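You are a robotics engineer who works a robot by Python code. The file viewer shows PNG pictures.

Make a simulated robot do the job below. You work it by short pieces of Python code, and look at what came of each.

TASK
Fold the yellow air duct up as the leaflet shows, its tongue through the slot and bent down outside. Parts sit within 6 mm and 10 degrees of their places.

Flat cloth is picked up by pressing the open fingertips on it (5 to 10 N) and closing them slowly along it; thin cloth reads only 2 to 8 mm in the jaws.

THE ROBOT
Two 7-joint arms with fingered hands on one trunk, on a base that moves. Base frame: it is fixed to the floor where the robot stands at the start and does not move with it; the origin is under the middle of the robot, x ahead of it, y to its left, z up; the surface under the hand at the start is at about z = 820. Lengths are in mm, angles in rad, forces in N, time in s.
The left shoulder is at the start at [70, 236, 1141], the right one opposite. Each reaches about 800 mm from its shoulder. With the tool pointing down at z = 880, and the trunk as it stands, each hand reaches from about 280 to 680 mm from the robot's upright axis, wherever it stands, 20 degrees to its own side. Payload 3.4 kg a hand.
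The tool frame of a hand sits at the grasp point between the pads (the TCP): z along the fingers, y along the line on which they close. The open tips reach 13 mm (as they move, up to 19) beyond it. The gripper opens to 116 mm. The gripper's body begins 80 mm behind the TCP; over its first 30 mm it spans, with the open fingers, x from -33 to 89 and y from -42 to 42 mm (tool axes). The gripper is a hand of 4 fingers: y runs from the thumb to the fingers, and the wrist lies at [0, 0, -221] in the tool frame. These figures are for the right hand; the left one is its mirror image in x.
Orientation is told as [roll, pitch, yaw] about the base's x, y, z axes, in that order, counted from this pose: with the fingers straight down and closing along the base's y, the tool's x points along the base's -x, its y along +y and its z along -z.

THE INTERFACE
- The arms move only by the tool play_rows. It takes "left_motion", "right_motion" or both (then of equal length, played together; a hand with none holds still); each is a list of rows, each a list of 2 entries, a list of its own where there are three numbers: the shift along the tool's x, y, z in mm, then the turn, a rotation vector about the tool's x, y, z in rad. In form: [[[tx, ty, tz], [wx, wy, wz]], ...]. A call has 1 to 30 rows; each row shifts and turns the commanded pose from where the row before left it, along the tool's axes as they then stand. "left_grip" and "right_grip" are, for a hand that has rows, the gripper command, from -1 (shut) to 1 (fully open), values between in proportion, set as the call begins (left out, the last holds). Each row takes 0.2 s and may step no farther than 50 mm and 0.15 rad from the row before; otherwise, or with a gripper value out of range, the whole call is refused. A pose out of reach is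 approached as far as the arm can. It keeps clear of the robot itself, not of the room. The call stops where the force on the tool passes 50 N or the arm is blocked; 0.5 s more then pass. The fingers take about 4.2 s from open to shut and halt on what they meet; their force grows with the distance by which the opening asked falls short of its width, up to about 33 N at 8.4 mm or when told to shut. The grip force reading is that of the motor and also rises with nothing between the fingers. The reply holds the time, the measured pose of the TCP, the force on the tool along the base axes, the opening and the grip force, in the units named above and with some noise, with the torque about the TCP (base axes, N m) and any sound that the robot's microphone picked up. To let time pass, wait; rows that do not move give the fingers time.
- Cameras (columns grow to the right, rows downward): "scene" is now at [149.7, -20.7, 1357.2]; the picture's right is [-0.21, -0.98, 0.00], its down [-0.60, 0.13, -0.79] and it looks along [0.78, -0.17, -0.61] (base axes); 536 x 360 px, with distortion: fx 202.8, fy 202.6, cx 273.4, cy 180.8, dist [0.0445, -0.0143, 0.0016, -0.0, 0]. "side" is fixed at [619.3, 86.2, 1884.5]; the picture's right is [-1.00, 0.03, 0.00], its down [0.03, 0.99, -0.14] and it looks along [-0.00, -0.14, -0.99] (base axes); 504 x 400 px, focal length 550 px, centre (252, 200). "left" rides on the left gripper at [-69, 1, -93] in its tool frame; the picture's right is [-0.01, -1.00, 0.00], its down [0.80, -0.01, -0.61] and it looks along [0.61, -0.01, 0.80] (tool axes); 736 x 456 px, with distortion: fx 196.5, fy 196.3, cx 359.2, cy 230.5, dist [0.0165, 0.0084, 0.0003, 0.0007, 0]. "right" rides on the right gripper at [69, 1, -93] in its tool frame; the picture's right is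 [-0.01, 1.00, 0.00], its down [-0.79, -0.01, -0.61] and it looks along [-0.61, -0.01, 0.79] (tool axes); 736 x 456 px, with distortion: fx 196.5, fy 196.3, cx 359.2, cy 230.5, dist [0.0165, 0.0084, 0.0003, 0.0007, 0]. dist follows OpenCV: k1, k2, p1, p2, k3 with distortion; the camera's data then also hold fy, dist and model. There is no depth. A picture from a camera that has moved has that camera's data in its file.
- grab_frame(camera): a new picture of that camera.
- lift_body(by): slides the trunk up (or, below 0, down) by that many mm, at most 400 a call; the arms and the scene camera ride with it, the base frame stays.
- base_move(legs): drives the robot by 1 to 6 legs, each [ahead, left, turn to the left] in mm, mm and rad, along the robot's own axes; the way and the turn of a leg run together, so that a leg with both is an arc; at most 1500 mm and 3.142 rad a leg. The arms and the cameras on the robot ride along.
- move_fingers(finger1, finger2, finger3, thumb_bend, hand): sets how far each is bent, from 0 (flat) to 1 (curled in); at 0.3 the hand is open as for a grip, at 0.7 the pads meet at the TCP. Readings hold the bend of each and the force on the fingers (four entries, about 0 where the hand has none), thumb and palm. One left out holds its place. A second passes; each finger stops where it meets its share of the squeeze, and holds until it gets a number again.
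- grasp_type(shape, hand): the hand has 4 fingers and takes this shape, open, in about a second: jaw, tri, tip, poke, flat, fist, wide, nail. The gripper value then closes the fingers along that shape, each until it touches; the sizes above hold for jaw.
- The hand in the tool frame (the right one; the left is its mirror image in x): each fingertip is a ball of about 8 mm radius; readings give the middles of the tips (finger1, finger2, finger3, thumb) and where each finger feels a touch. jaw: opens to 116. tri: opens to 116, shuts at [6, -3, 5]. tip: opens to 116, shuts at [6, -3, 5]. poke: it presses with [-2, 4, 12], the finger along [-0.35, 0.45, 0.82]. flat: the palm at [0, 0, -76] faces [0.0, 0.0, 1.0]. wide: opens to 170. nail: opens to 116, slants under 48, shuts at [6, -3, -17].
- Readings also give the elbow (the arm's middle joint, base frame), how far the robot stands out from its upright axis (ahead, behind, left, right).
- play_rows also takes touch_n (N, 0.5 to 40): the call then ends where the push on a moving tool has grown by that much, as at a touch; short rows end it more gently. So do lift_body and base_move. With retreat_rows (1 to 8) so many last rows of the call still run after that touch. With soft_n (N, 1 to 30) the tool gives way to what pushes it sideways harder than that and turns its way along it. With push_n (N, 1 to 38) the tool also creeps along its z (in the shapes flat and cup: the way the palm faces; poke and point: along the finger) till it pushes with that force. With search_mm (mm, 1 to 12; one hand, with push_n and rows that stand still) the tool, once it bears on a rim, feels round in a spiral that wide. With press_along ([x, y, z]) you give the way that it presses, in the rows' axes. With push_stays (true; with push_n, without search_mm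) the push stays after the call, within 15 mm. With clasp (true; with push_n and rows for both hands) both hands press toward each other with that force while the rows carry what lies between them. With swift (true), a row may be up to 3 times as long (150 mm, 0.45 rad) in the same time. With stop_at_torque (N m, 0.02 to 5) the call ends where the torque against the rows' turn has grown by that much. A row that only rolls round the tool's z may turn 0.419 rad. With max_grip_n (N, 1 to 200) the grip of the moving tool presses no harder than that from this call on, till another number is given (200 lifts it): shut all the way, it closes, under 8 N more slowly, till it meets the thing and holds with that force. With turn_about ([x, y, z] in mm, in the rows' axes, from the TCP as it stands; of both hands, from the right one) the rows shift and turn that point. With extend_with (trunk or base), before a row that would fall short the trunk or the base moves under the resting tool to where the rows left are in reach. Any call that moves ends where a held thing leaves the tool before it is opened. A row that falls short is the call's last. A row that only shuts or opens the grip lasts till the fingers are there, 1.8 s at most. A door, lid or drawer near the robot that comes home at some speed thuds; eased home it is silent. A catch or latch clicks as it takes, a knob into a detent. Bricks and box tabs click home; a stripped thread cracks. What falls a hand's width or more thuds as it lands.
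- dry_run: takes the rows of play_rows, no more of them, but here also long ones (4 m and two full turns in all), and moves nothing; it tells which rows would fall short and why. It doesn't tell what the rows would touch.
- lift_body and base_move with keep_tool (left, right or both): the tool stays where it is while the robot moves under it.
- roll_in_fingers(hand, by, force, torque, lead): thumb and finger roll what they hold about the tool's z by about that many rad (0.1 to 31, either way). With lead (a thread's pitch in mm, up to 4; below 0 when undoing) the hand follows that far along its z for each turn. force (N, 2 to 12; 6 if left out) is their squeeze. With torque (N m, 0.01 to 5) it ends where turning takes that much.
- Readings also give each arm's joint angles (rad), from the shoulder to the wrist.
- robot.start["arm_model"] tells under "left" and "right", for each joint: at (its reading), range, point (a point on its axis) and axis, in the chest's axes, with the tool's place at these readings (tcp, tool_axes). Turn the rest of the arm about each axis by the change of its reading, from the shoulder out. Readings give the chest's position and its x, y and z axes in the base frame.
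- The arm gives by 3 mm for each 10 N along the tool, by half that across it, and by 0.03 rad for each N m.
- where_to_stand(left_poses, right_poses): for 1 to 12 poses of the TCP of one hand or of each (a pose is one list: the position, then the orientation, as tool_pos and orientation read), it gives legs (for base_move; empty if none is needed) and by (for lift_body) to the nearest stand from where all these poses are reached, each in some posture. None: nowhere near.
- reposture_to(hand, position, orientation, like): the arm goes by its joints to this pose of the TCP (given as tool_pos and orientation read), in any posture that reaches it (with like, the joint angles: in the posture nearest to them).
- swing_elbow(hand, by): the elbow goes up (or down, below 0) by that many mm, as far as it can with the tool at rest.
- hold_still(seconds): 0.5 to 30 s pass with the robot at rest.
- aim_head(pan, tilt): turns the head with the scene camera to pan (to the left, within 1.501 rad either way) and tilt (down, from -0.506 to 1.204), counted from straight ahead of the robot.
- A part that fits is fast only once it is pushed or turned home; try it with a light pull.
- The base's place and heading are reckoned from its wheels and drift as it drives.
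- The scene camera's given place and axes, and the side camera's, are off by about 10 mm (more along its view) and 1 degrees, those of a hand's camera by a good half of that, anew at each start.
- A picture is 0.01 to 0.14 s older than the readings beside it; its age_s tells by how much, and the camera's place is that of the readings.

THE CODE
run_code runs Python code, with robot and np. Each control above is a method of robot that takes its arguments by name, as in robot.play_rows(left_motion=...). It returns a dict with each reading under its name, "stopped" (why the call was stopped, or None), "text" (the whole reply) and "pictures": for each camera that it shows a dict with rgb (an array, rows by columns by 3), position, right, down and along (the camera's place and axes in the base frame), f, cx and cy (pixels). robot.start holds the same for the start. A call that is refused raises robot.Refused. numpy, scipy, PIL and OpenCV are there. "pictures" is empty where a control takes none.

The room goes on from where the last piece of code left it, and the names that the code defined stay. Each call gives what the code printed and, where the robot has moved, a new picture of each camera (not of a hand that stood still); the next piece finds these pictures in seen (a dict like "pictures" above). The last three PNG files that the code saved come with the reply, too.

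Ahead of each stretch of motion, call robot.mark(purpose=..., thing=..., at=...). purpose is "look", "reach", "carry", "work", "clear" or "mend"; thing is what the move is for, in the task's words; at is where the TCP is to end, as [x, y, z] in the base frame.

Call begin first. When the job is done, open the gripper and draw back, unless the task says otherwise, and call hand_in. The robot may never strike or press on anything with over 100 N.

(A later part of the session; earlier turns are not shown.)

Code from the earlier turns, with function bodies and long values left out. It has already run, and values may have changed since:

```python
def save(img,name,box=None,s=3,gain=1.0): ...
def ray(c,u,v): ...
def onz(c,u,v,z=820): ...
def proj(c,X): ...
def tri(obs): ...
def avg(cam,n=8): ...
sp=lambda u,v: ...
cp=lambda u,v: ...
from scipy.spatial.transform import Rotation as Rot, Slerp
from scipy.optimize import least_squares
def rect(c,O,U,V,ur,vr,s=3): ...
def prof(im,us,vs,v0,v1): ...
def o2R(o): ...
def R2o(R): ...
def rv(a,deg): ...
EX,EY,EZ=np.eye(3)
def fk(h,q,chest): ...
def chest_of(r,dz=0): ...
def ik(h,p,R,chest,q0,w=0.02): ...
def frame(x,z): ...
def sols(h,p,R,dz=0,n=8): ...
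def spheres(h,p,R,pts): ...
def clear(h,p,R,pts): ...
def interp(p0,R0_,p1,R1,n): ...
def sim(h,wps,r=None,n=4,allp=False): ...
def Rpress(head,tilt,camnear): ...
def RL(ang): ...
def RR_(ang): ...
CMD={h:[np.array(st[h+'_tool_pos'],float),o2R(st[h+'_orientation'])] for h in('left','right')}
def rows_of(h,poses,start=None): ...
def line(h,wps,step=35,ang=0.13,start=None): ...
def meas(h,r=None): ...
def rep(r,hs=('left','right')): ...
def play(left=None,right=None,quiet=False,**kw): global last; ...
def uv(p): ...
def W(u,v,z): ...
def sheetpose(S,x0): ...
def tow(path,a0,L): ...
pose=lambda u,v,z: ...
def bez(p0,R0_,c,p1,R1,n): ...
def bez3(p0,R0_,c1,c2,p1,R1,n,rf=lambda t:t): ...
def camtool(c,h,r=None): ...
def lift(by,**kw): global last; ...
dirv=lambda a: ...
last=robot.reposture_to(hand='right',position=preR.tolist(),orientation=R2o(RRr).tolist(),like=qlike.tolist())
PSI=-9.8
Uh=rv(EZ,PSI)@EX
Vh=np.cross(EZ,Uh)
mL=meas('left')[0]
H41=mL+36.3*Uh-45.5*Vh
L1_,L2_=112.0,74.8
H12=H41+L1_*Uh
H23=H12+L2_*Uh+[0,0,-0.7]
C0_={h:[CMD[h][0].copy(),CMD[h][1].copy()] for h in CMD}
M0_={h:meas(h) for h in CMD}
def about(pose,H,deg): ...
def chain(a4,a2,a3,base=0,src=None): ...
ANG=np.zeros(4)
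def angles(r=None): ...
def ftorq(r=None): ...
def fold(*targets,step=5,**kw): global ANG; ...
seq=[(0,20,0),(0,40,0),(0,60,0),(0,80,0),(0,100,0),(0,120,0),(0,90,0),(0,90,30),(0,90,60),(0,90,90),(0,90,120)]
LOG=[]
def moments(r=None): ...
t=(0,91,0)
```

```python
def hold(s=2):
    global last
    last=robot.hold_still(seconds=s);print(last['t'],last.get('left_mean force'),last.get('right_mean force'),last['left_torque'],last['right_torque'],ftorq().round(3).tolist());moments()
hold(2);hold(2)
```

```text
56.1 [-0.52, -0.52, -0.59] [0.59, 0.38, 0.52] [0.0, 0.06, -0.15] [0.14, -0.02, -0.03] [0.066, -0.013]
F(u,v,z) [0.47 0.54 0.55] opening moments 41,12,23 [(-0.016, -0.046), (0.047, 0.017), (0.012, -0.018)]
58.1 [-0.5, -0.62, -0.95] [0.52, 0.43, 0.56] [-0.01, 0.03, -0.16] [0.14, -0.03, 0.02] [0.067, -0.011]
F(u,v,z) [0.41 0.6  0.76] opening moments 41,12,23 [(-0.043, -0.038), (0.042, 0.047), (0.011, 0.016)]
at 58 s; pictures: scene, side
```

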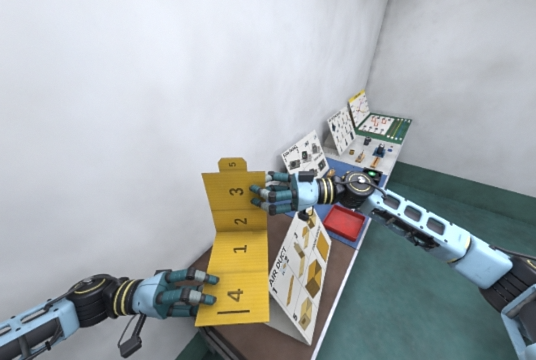

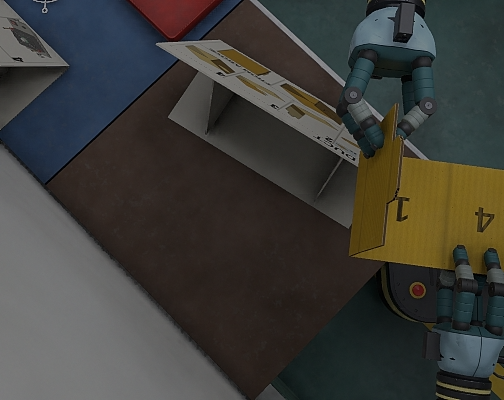

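```python
robot.mark(purpose='work',thing='air duct, fold lid 3 over',at=chain(0,90,90)[1][0].tolist())
t=(0,91,107)
r=fold((0,103,12),(0,108,28),(0,103,45),(0,93,70),(0,91,90),t,t,t,t,t,t,t);moments()
t=(0,91,89)
r=fold(t,t,t,t,t,t,t,t);moments()
L13=avg('left',8);R13=avg('right',8);r13=last
save(L13['rgb'],'a.png',(120,40,530,380),3,1.3);save(R13['rgb'],'b.png',(250,0,660,380),3,1.3)
```

```text
t 64.2 stopped None []
  left [ 353.3   67.9 1220.7] dcmd [-1.7 -2.1  0.7] [-0.45 -0.16  0.4 ] F [0.6, 2.1, -0.9] T [0.0, 0.05, 0.01] open 0.0 32.4 [31.5, 34.0, 35.9, 0.0, 30.1, 0.0]
    tips [[-18.4, 5.5, 5.2], [19.0, 6.0, 4.3], [18.9, -5.1, 3.9], [-19.3, -5.6, 4.1]] q [0.876, 1.164, -1.396, 1.934, -0.182, 0.962, 1.15] elb [174.7, 474.8, 1327.0] wall 115 wrist leaf 203 body table 354 body chest z 1411.8
  right [ 437.   -35.2 1279.2] dcmd [-0.3   0.4   1.12] [-0.18 -0.13  0.59] F [-0.4, -1.5, 0.5] T [-0.01, 0.01, 0.21] open 2.8 32.6 [31.0, 30.0, 31.5, 0.1, 30.2, 0.0]
    tips [[18.6, 5.1, 4.2], [-18.7, 3.8, 3.0], [-18.4, -7.7, 2.9], [18.5, -7.1, 3.0]] q [0.237, 0.731, -0.407, 2.03, -1.049, 0.822, -1.489] elb [140.8, -410.1, 1215.0] wall 374 cam leaf 152 body table 387 fore chest z 1411.8
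angles [  67.83  270.44 -499.93   67.77] finger torque [0.063, 0.044] wrist torque [0.049, 0.008]
F(u,v,z) [-0.48 -1.83  0.55] opening moments 41,12,23 [(-0.02, -0.043), (0.053, 0.03), (0.077, 0.054)]
t 66.5 stopped None []
  left [ 353.1   67.7 1220.7] dcmd [-1.9 -2.3  0.7] [-0.45 -0.16  0.28] F [1.0, 1.1, -0.5] T [-0.02, 0.05, -0.08] open 0.0 33.5 [31.8, 33.6, 36.1, 0.1, 30.1, 0.0]
    tips [[-18.4, 5.5, 5.2], [19.0, 6.0, 4.3], [18.9, -5.1, 3.9], [-19.3, -5.6, 4.1]] q [0.876, 1.162, -1.396, 1.934, -0.182, 0.963, 1.152] elb [174.7, 474.8, 1327.0] wall 115 wrist leaf 202 body table 354 body chest z 1411.8
  right [ 436.   -35.3 1294. ] dcmd [ 1.18 -0.13  0.4 ] [-0.03  0.12  0.17] F [-0.1, -1.7, 0.3] T [-0.04, 0.01, 0.21] open 2.8 32.9 [30.8, 30.3, 31.3, 0.0, 30.4, 0.0]
    tips [[18.6, 5.1, 4.2], [-18.7, 3.8, 3.0], [-18.4, -7.7, 2.9], [18.5, -7.1, 3.0]] q [0.284, 0.794, -0.447, 2.061, -1.002, 0.764, -1.154] elb [153.6, -421.0, 1227.2] wall 373 cam leaf 166 body table 401 fore chest z 1411.8
angles [-0.23 89.7  90.59 -0.28] finger torque [0.08, 0.027] wrist torque [0.046, 0.003]
F(u,v,z) [ 0.03 -1.41  0.79] opening moments 41,12,23 [(-0.021, -0.051), (0.068, 0.038), (0.067, 0.037)]
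at 67 s; pictures: scene, right, side, a.png, b.png
```

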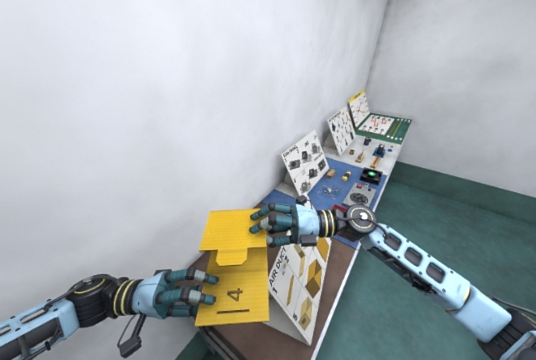

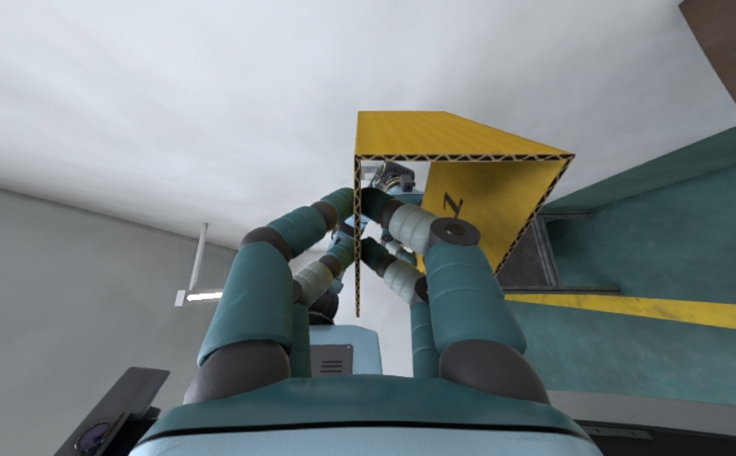

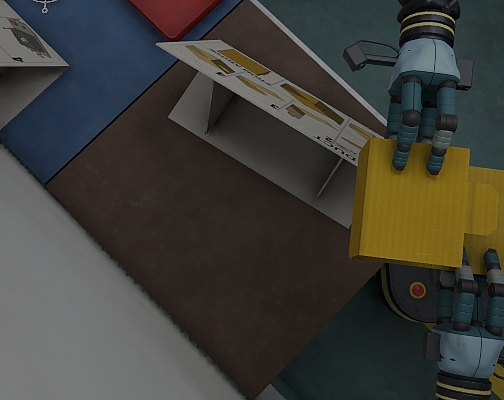

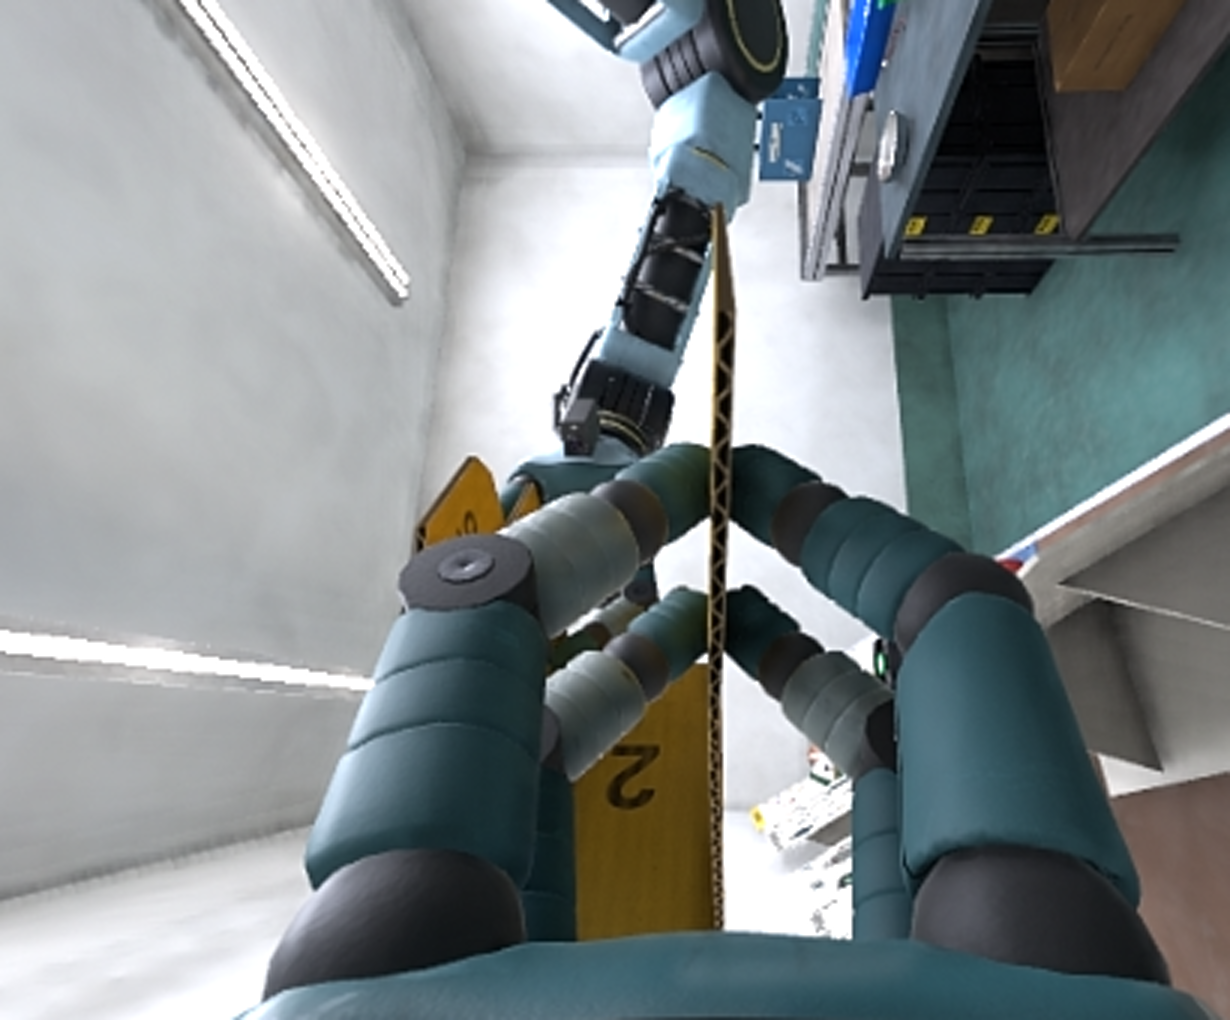

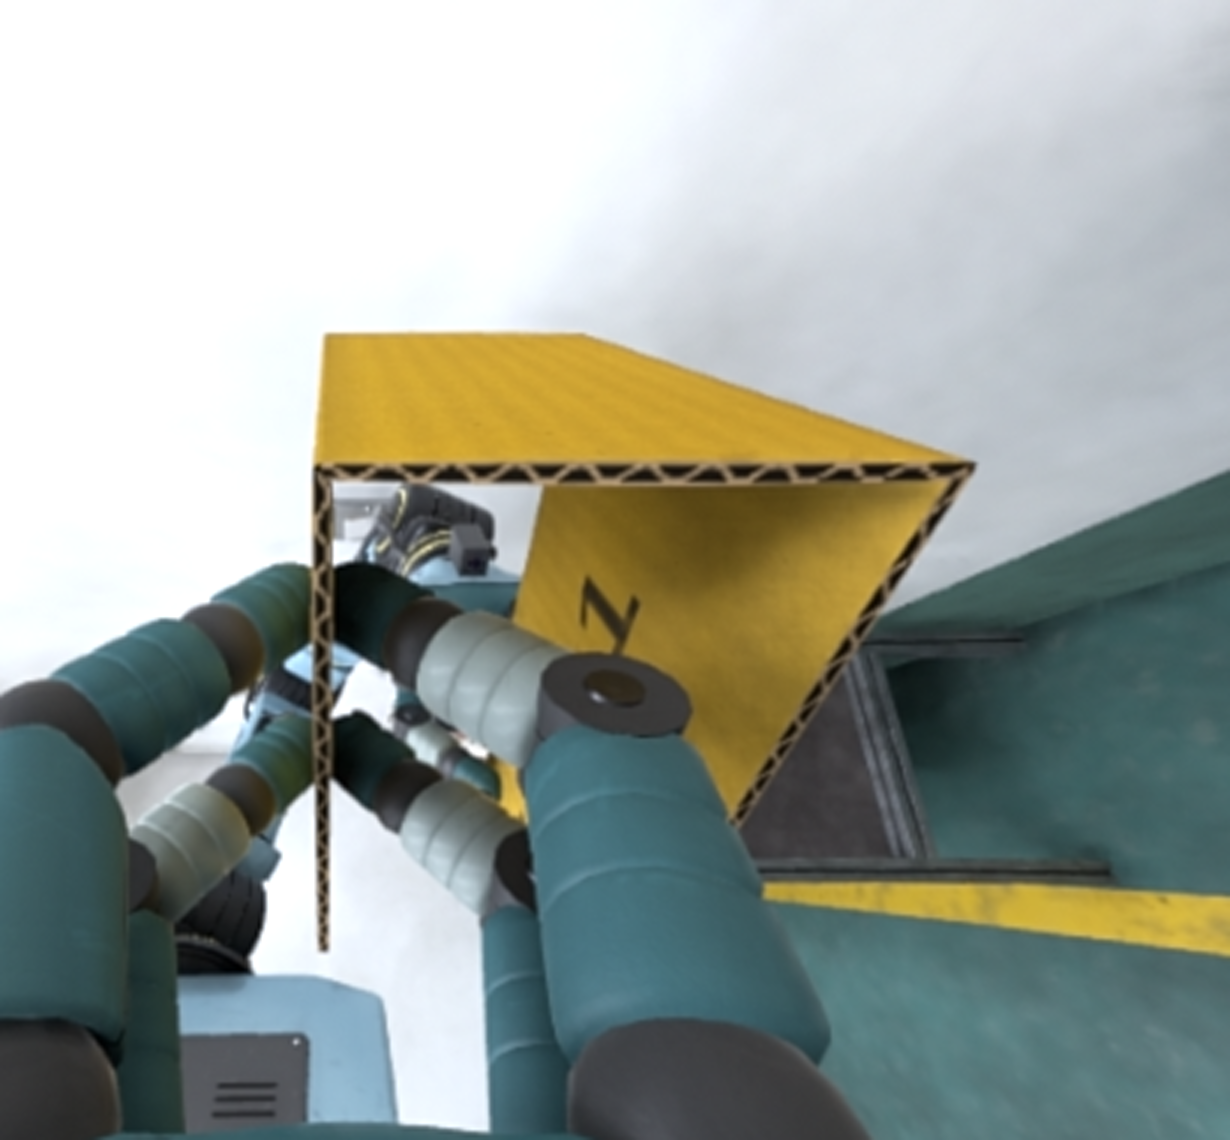

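```python
d=robot.dry_run(left_motion=rows_of('left',[chain(a,90,90)[0] for a in(30,60,90,100,110)]));print(d.keys(),d['text'])
def angles(r=None):
    l=meas('left',r);rr=meas('right',r)
    a0,b0=chain(*ANG,src=M0_)
    def pitch(R,R0): return np.degrees(Rot.from_matrix(R@R0.T).as_rotvec()@(-Vh))
    pl=pitch(l[1],a0[1])+ANG[3]-ANG[0];pr=pitch(rr[1],b0[1])+ANG[1:].sum()
    def f(x):
        a,b=chain(*x,src=M0_);d=(b[0]-a[0])-(rr[0]-l[0])
        return [d@Uh,d[2],x[3]-x[0]-pl,x[3]+x[1]+x[2]-pr]
    return least_squares(f,ANG+[0,1,0,0]).x
robot.mark(purpose='work',thing='air duct, fold wall 4 up to the tongue',at=chain(90,90,90)[0][0].tolist())
t=(58,90.5,92)
r=fold(t,t,t,t,t,t);moments()
L14=avg('left',10);R14=avg('right',10);r14=last
save(L14['rgb'],'a.png',(220,50,420,250),6,1.4);save(R14['rgb'],'b.png',(290,210,430,350),8,1.4)
```

```text
dict_keys(['stopped', 'text', 'every row is in reach', 'left fingertips at the last pose, as now bent (base frame)', 'pictures']) every row is in reach
left fingertips at the last pose, as now bent (base frame): [[413.0, 55.0, 1267.0], [400.0, 58.0, 1232.0], [390.0, 59.0, 1235.0], [402.0, 58.0, 1271.0]]
t 70.0 stopped None []
  left [ 373.    67.2 1249.4] dcmd [ 0.76  0.18 -0.17] [-0.24 -0.21  0.44] F [0.4, 2.2, 0.2] T [-0.12, -0.09, -0.08] open 0.0 32.8 [30.3, 34.2, 32.4, 0.1, 31.7, 0.1]
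    tips [[-18.4, 5.5, 5.2], [18.4, 7.2, 3.4], [18.9, -5.1, 3.9], [-18.9, -6.7, 5.8]] q [1.08, 1.161, -1.527, 1.929, -0.103, 0.958, 2.194] elb [189.4, 475.1, 1349.5] wall 103 wrist leaf 217 body table 380 body chest z 1411.8
  right [ 435.9  -34.5 1292.4] dcmd [0.38 0.79 0.99] [0.09 0.14 0.11] F [-0.3, -1.7, -0.8] T [-0.01, 0.14, 0.22] open 2.8 33.1 [32.4, 29.8, 31.7, 0.0, 29.8, 0.1]
    tips [[18.6, 5.1, 4.2], [-18.7, 3.8, 3.0], [-18.4, -7.7, 2.9], [18.5, -7.1, 3.0]] q [0.278, 0.787, -0.44, 2.061, -1.007, 0.77, -1.197] elb [153.4, -420.8, 1226.2] wall 373 cam leaf 164 body table 400 fore chest z 1411.8
angles [59.01 90.41 91.09  0.97] finger torque [-0.061, 0.085] wrist torque [-0.109, 0.136]
F(u,v,z) [-0.32 -1.69 -0.61] opening moments 41,12,23 [(0.1, 0.041), (0.032, -0.028), (0.057, -0.003)]
at 70 s; pictures: scene, left, side, a.png, b.png
```

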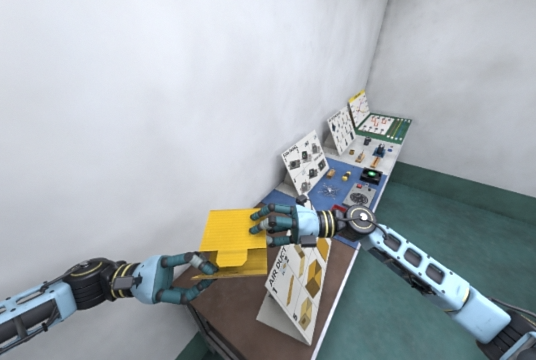

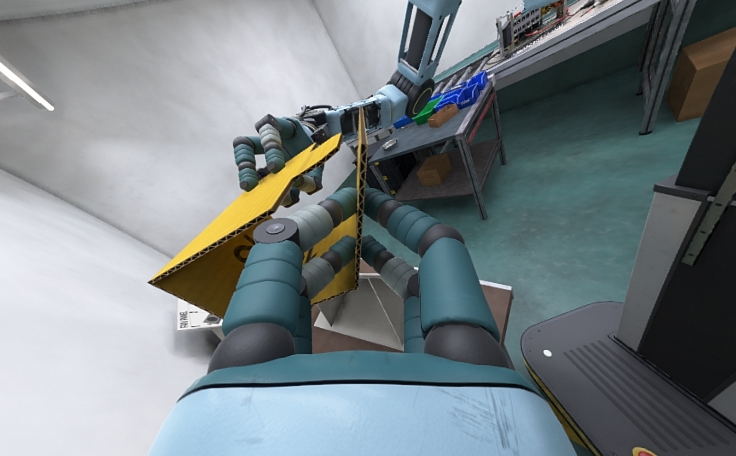

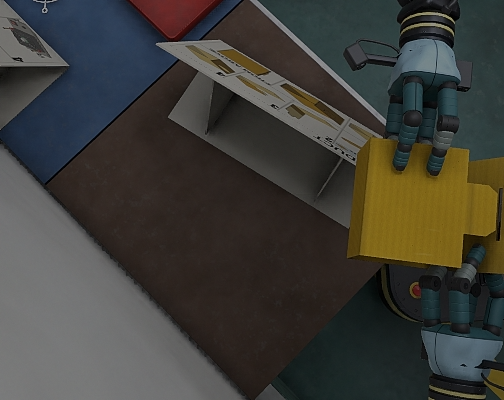

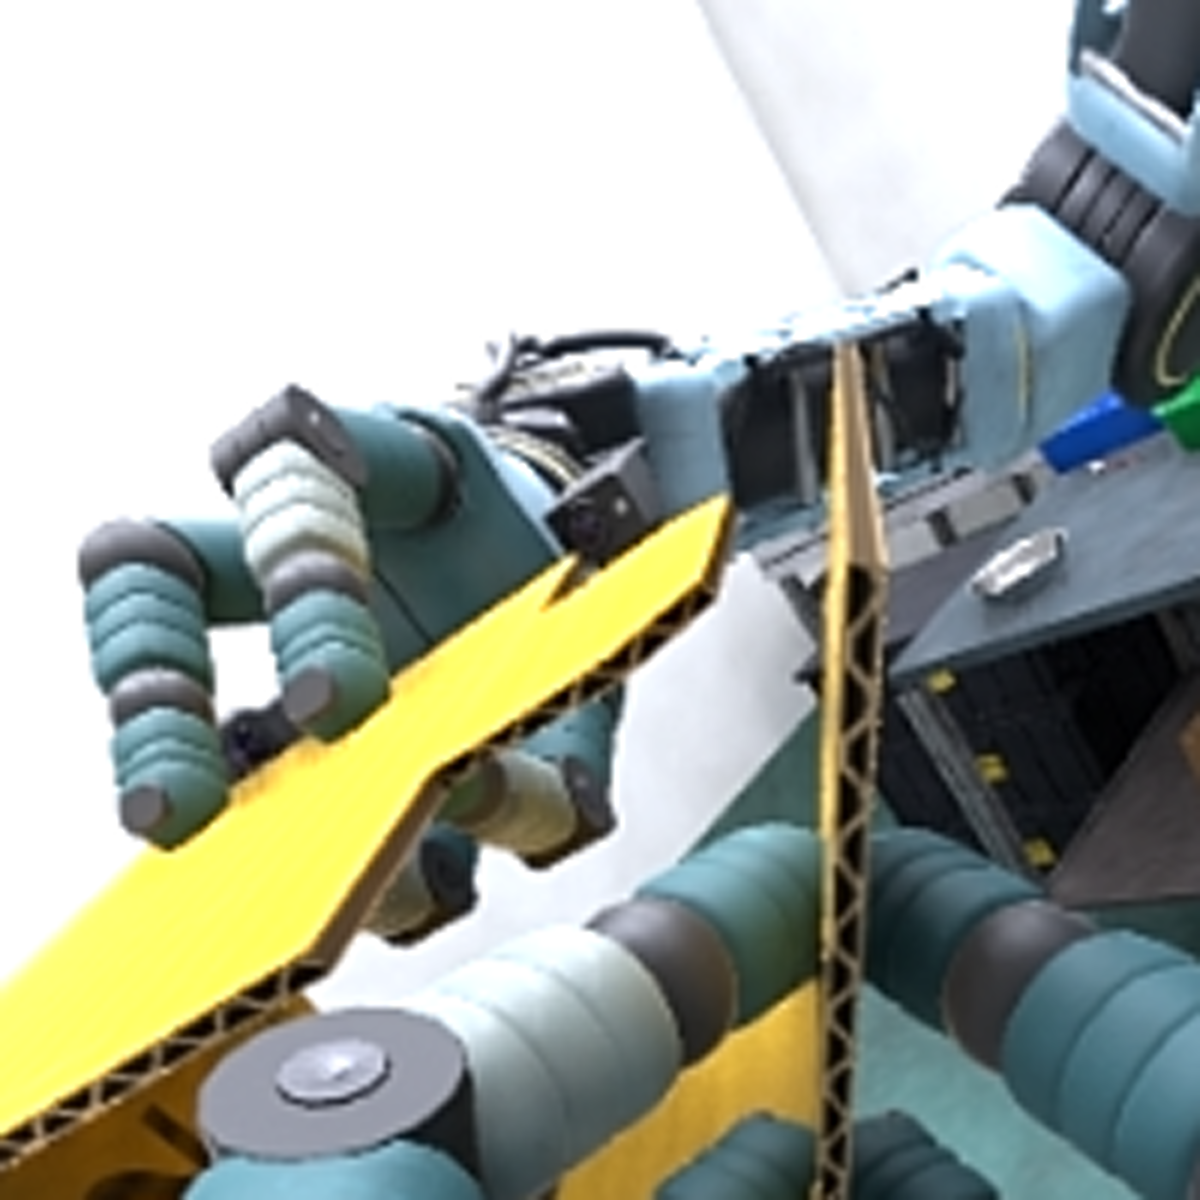

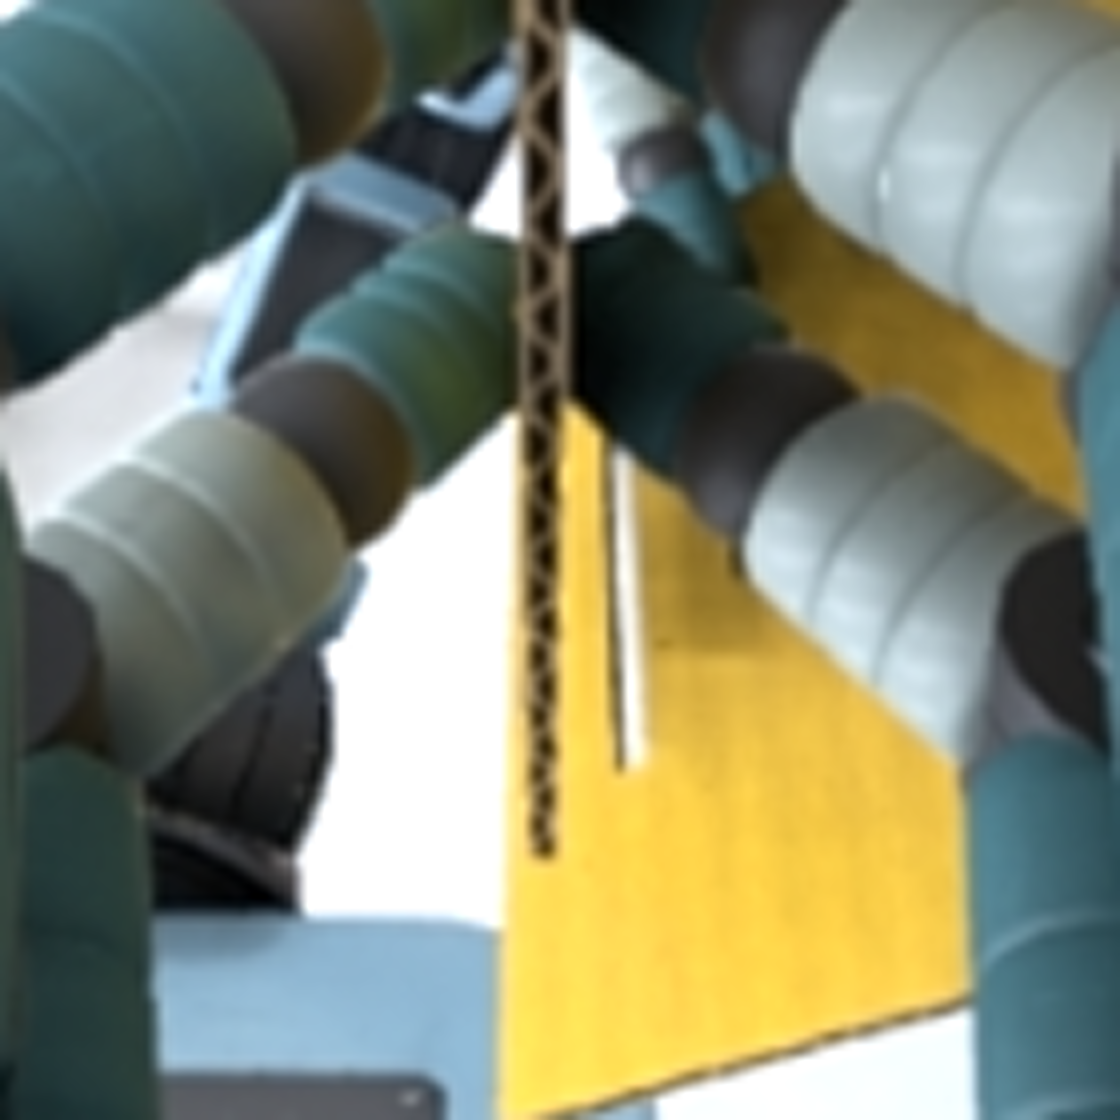

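```python
def wrench(n=8):
    global last
    rs=[]
    for i in range(n): last=robot.hold_still(seconds=0.5);rs.append(last)
    m=lambda k:np.mean([r[k] for r in rs],0)
    ra=dict(last)
    for h in('left','right'):
        for k in('_tool_pos','_orientation','_torque','_mean force','_finger forces'): ra[h+k]=m(h+k)
    x=angles(ra);I=np.eye(3)
    T=lambda P_,k:(about(about(about((P_,I),H23,x[2] if k>=3 else 0),H12,x[1] if k>=2 else 0),H41,x[3])[0])
    h12,h23=T(H12,1),T(H23,2);w=0.4/400
    c4=about((H41-46*Uh,I),H41,x[3]-x[0])[0];c1=T(H41+56*Uh,1);c2=T(H12+37*Uh,2);c3=T(H23+62*Uh,3)
    cs=[(c4,93*w),(c1,112*w),(c2,75*w),(c3,122*w)]
    out=[]
    for j,H in enumerate((H41,h12,h23)):
        g=lambda L:sum(np.cross((c-H)/1000,-EZ*W_)@Vh for c,W_ in L)
        mR=(ra['right_torque']+np.cross((ra['right_tool_pos']-H)/1000,ra['right_mean force']))@Vh-g(cs[j+1:])
        mL=-(ra['left_torque']+np.cross((ra['left_tool_pos']-H)/1000,ra['left_mean force']))@Vh+g(cs[:j+1])
        out.append((round(float(mR),3),round(float(mL),3)))
    print('angles',x,'FL',ra['left_mean force'],'FR',ra['right_mean force'],'TL',ra['left_torque'].round(3).tolist(),'TR',ra['right_torque'].round(3).tolist(),'fing',ftorq(ra).round(3).tolist())
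    print('  M41,M12,M23',out);return ra
ra=wrench(10)
```

```text
angles [59.05 90.32 91.14  1.01] FL [0.42 1.85 0.38] FR [-0.58 -1.68 -0.64] TL [-0.096, -0.107, -0.058] TR [-0.027, 0.09, 0.219] fing [-0.056, 0.082]
  M41,M12,M23 [(0.082, 0.11), (0.039, 0.051), (0.061, 0.059)]
at 75 s; pictures: scene, side
```

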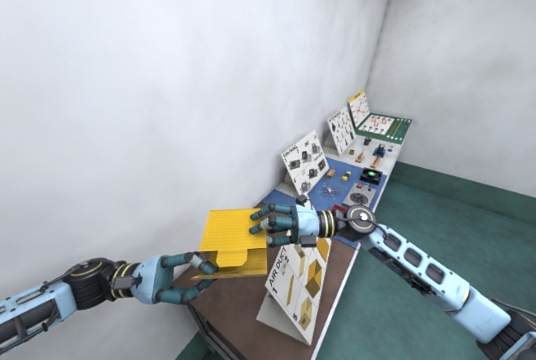

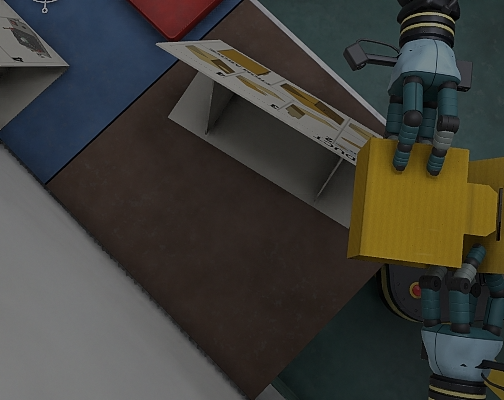

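```python
robot.mark(purpose='work',thing='air duct, overbend the crease of wall 2',at=chain(35,120,48)[1][0].tolist())
r=fold((36,102,64),quiet=True);ra=wrench(10)
```

```text
angles [ 36.26 101.09  65.06  -0.12] finger torque [0.042, -0.004] wrist torque [0.081, -0.015]
angles [ 36.13 101.16  65.11  -0.25] FL [-0.38  1.58 -0.5 ] FR [ 0.35 -1.49  0.16] TL [-0.069, 0.01, -0.113] TR [0.002, 0.0, 0.165] fing [0.038, 0.012]
  M41,M12,M23 [(0.025, 0.028), (0.072, 0.067), (0.023, 0.016)]
at 83 s; pictures: scene, right, left, side
```

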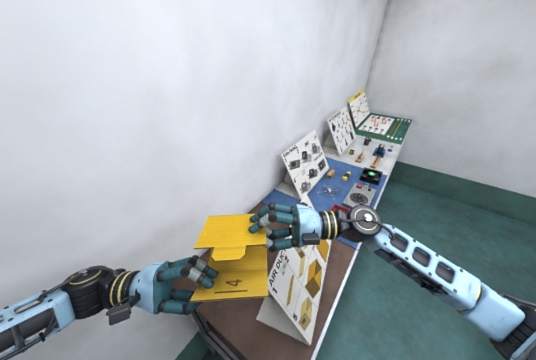

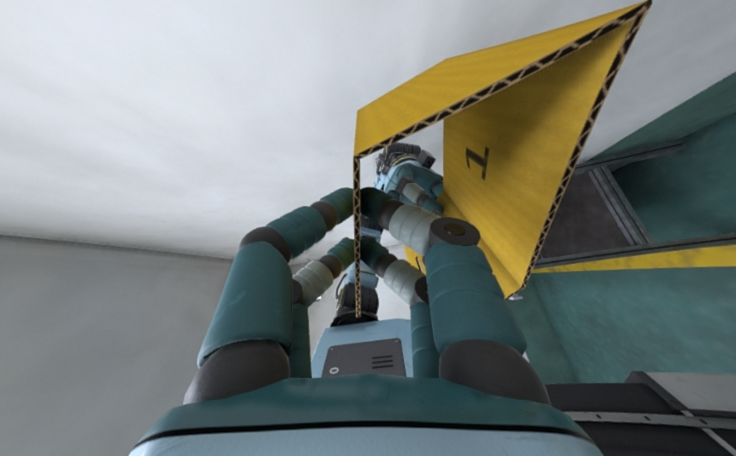

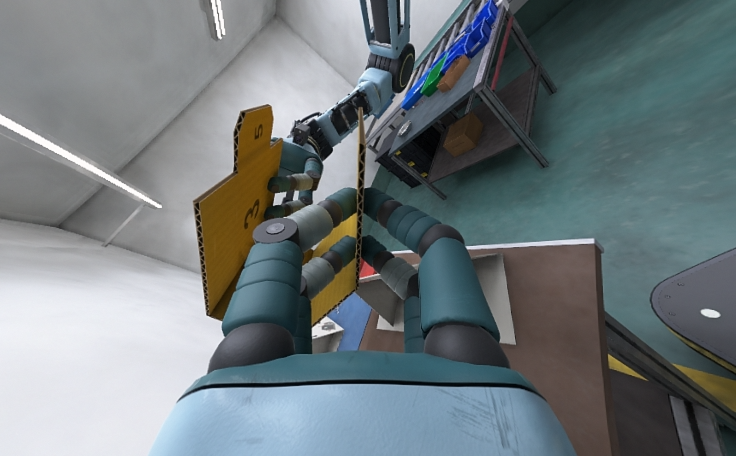

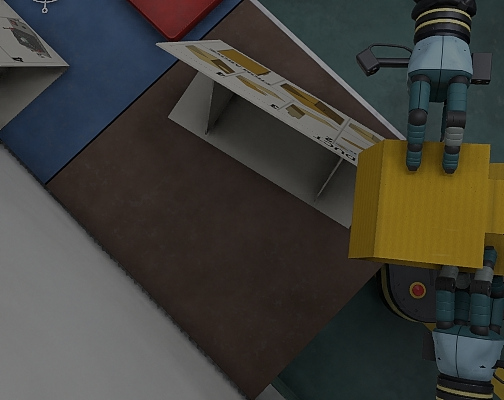

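```python
robot.mark(purpose='work',thing='air duct, crease the lid fully',at=chain(45,80,124)[1][0].tolist())
r=fold((40,97,69),quiet=True);ra=wrench(12)
```

```text
angles [40.61 95.86 69.37  0.73] finger torque [0.011, 0.042] wrist torque [-0.038, 0.012]
angles [40.53 95.84 69.59  0.59] FL [-0.29  1.02 -0.39] FR [ 0.1  -1.03  0.07] TL [-0.055, 0.002, -0.088] TR [0.023, 0.009, 0.151] fing [0.007, 0.027]
  M41,M12,M23 [(0.013, 0.026), (0.049, 0.052), (0.027, 0.017)]
at 89 s; pictures: scene, right, left, side
```

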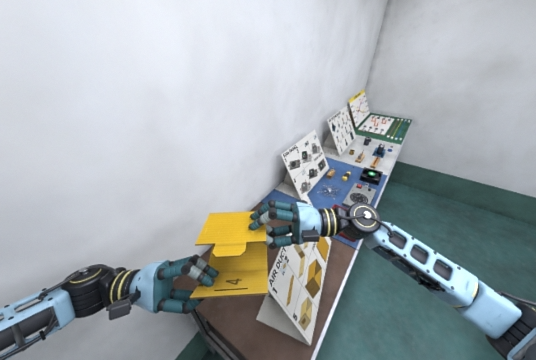

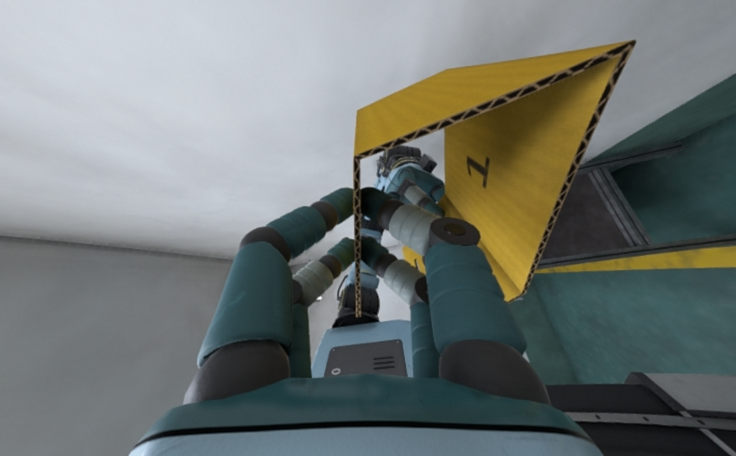

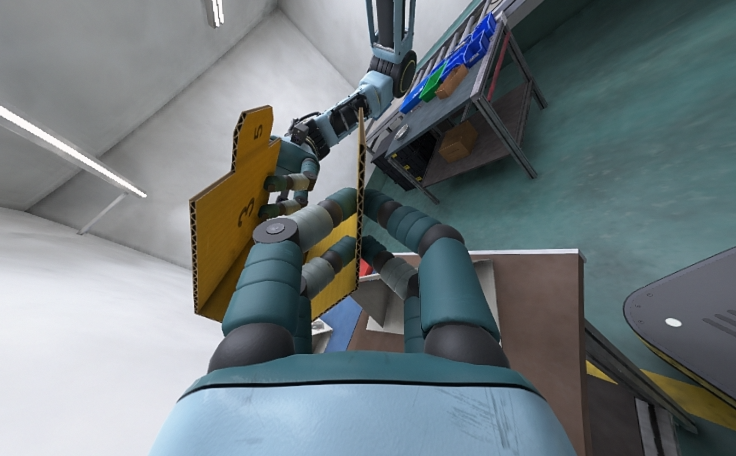

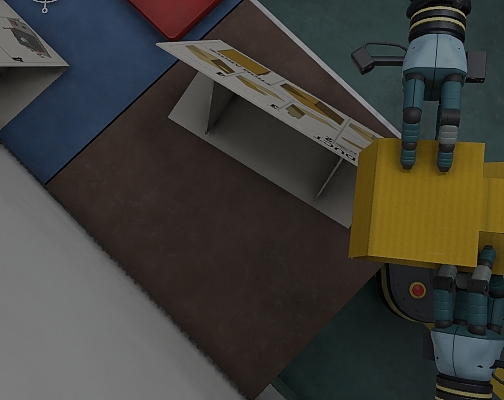

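```python
r=fold((34,78,105),(32,73,127));ra=wrench(6)
R15=avg('right',4);save(R15['rgb'],'a.png',(250,40,660,380),2.5,1.3)
r=fold((31,73,84),quiet=True);ra=wrench(12)
```

```text
t 92.4 stopped None []
  left [ 361.    68.6 1238. ] dcmd [ 0.17 -0.39 -0.62] [-0.22 -0.11  0.27] F [2.0, -0.7, 0.0] T [0.08, -0.06, 0.01] open 0.0 33.4 [31.0, 34.8, 34.2, 0.1, 30.6, 0.0]
    tips [[-18.4, 5.5, 5.2], [18.4, 7.2, 3.4], [18.9, -5.1, 3.9], [-19.3, -6.1, 4.1]] q [1.002, 1.176, -1.482, 1.951, -0.133, 0.955, 1.726] elb [181.3, 478.0, 1341.3] wall 111 wrist leaf 212 body table 370 body chest z 1411.9
  right [ 461.7  -39.5 1274.9] dcmd [1.02 0.14 1.95] [-0.04  0.13  0.39] F [-2.9, 1.1, 1.2] T [0.01, 0.14, 0.12] open 3.2 33.2 [36.0, 29.2, 31.7, 0.1, 29.7, 0.0]
    tips [[18.0, 3.7, 3.6], [-19.5, 3.8, 4.2], [-18.4, -7.7, 2.9], [18.5, -8.8, 3.5]] q [0.295, 0.684, -0.414, 1.927, -1.044, 0.874, -1.546] elb [161.3, -400.7, 1210.0] wall 360 cam leaf 144 body table 379 fore chest z 1411.9
angles [ 33.66  71.54 126.94   1.51] finger torque [-0.004, 0.167] wrist torque [-0.046, 0.14]
angles [ 33.46  71.59 126.97   1.44] FL [ 2.27 -1.38 -0.22] FR [-2.32  1.04  0.02] TL [0.073, -0.06, 0.037] TR [0.0, 0.158, 0.092] fing [-0.003, 0.159]
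  M41,M12,M23 [(-0.009, 0.002), (0.029, 0.018), (0.209, 0.194)]
angles [32.76 70.09 85.58  1.47] finger torque [0.017, 0.032] wrist torque [0.003, 0.031]
angles [32.81 70.51 84.93  1.52] FL [ 0.08  0.62 -0.28] FR [-0.2  -0.68  0.03] TL [-0.038, 0.011, -0.058] TR [0.013, 0.023, 0.157] fing [0.032, 0.031]
  M41,M12,M23 [(-0.01, 0.001), (0.022, 0.016), (0.032, 0.015)]
at 104 s; pictures: scene, right, left, side, a.png
```

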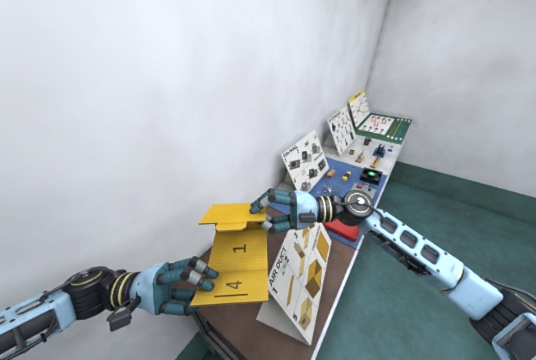

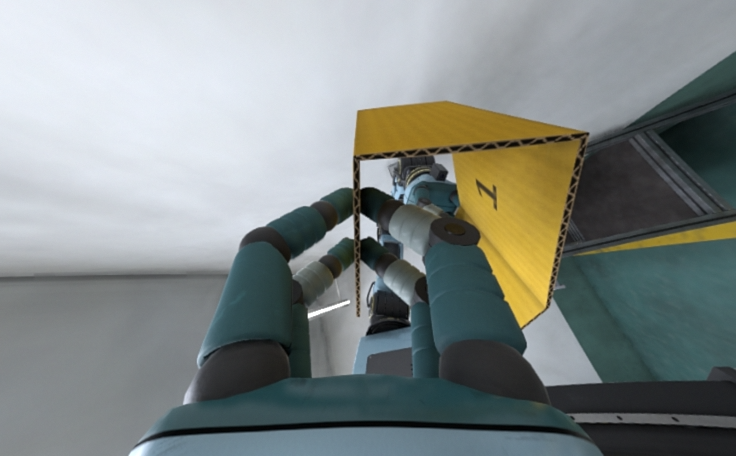

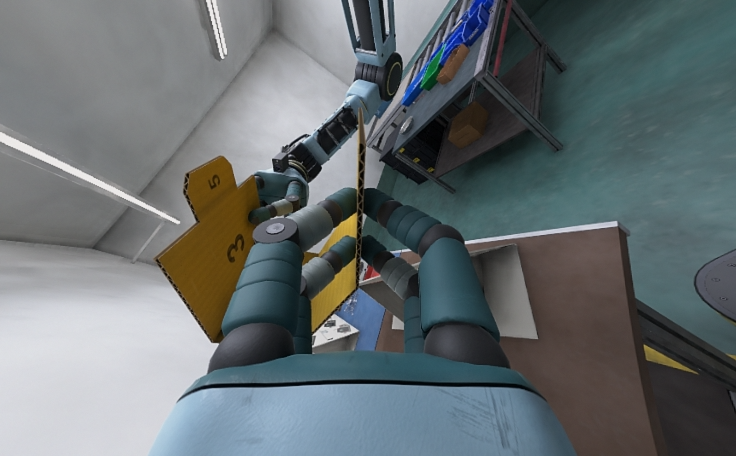

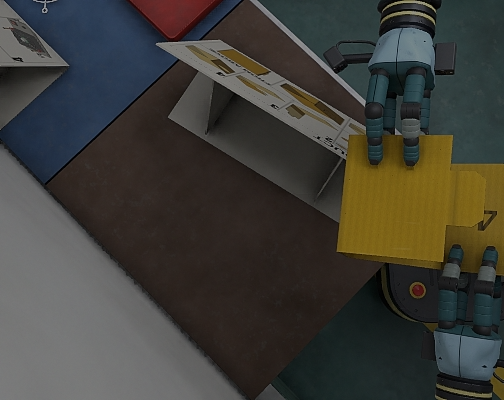

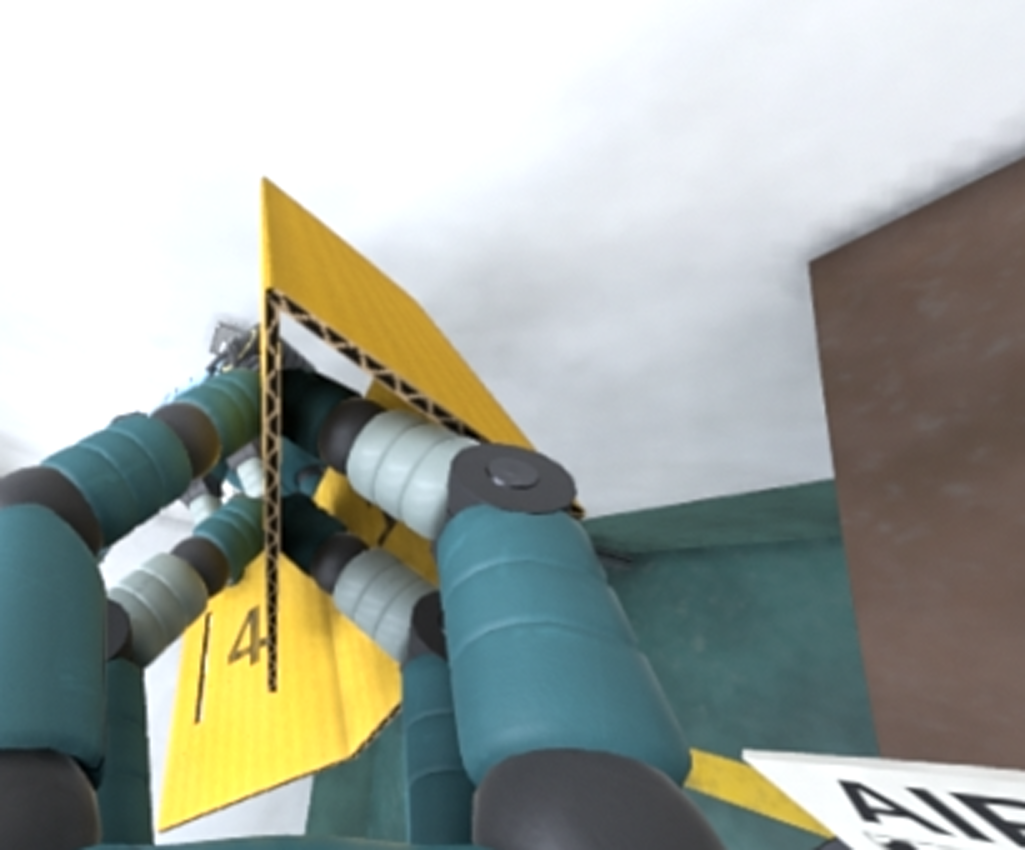

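```python
robot.mark(purpose='reach',thing='panel 4, a hold farther from its crease',at=(chain(32,52,58)[0][0]+22*dirv(148)).tolist())
r=fold((32,52,58),quiet=True);ra=wrench(6)
L16=avg('left',10);r16=last
r=play(left=[tuple(CMD['left'])]*5,left_grip=-0.75)
L17=avg('left',10);R17=avg('right',6)
save(np.hstack([L16['rgb'][90:330,310:410],L17['rgb'][90:330,310:410]]),'a.png',None,5,1.4)
```

```text
angles [35.13 46.71 60.17  2.88] finger torque [-0.011, 0.051] wrist torque [-0.025, 0.047]
angles [35.2  46.27 60.66  2.95] FL [ 0.46 -0.52  0.19] FR [-0.49  0.92 -0.53] TL [-0.065, -0.027, -0.153] TR [0.1, 0.033, 0.072] fing [-0.02, 0.045]
  M41,M12,M23 [(0.024, 0.018), (-0.003, -0.016), (0.014, -0.007)]
t 110.4 stopped None []
  left [ 359.6   67.5 1236.4] dcmd [-1.23 -1.49 -2.22] [-0.09  0.04  0.44] F [0.2, 0.4, 0.3] T [-0.03, -0.02, 0.02] open 15.4 0.2 [0.1, 0.1, 0.0, 0.1, 0.2, 0.0]
    tips [[-18.9, 15.4, 4.0], [19.1, 16.0, 3.8], [19.0, -15.2, 4.6], [-17.7, -15.8, 5.1]] q [1.0, 1.182, -1.482, 1.957, -0.134, 0.949, 1.728] elb [179.9, 477.5, 1346.4] wall 111 wrist leaf 210 body table 369 body chest z 1412.1
at 110 s; pictures: scene, right, left, side, a.png
```

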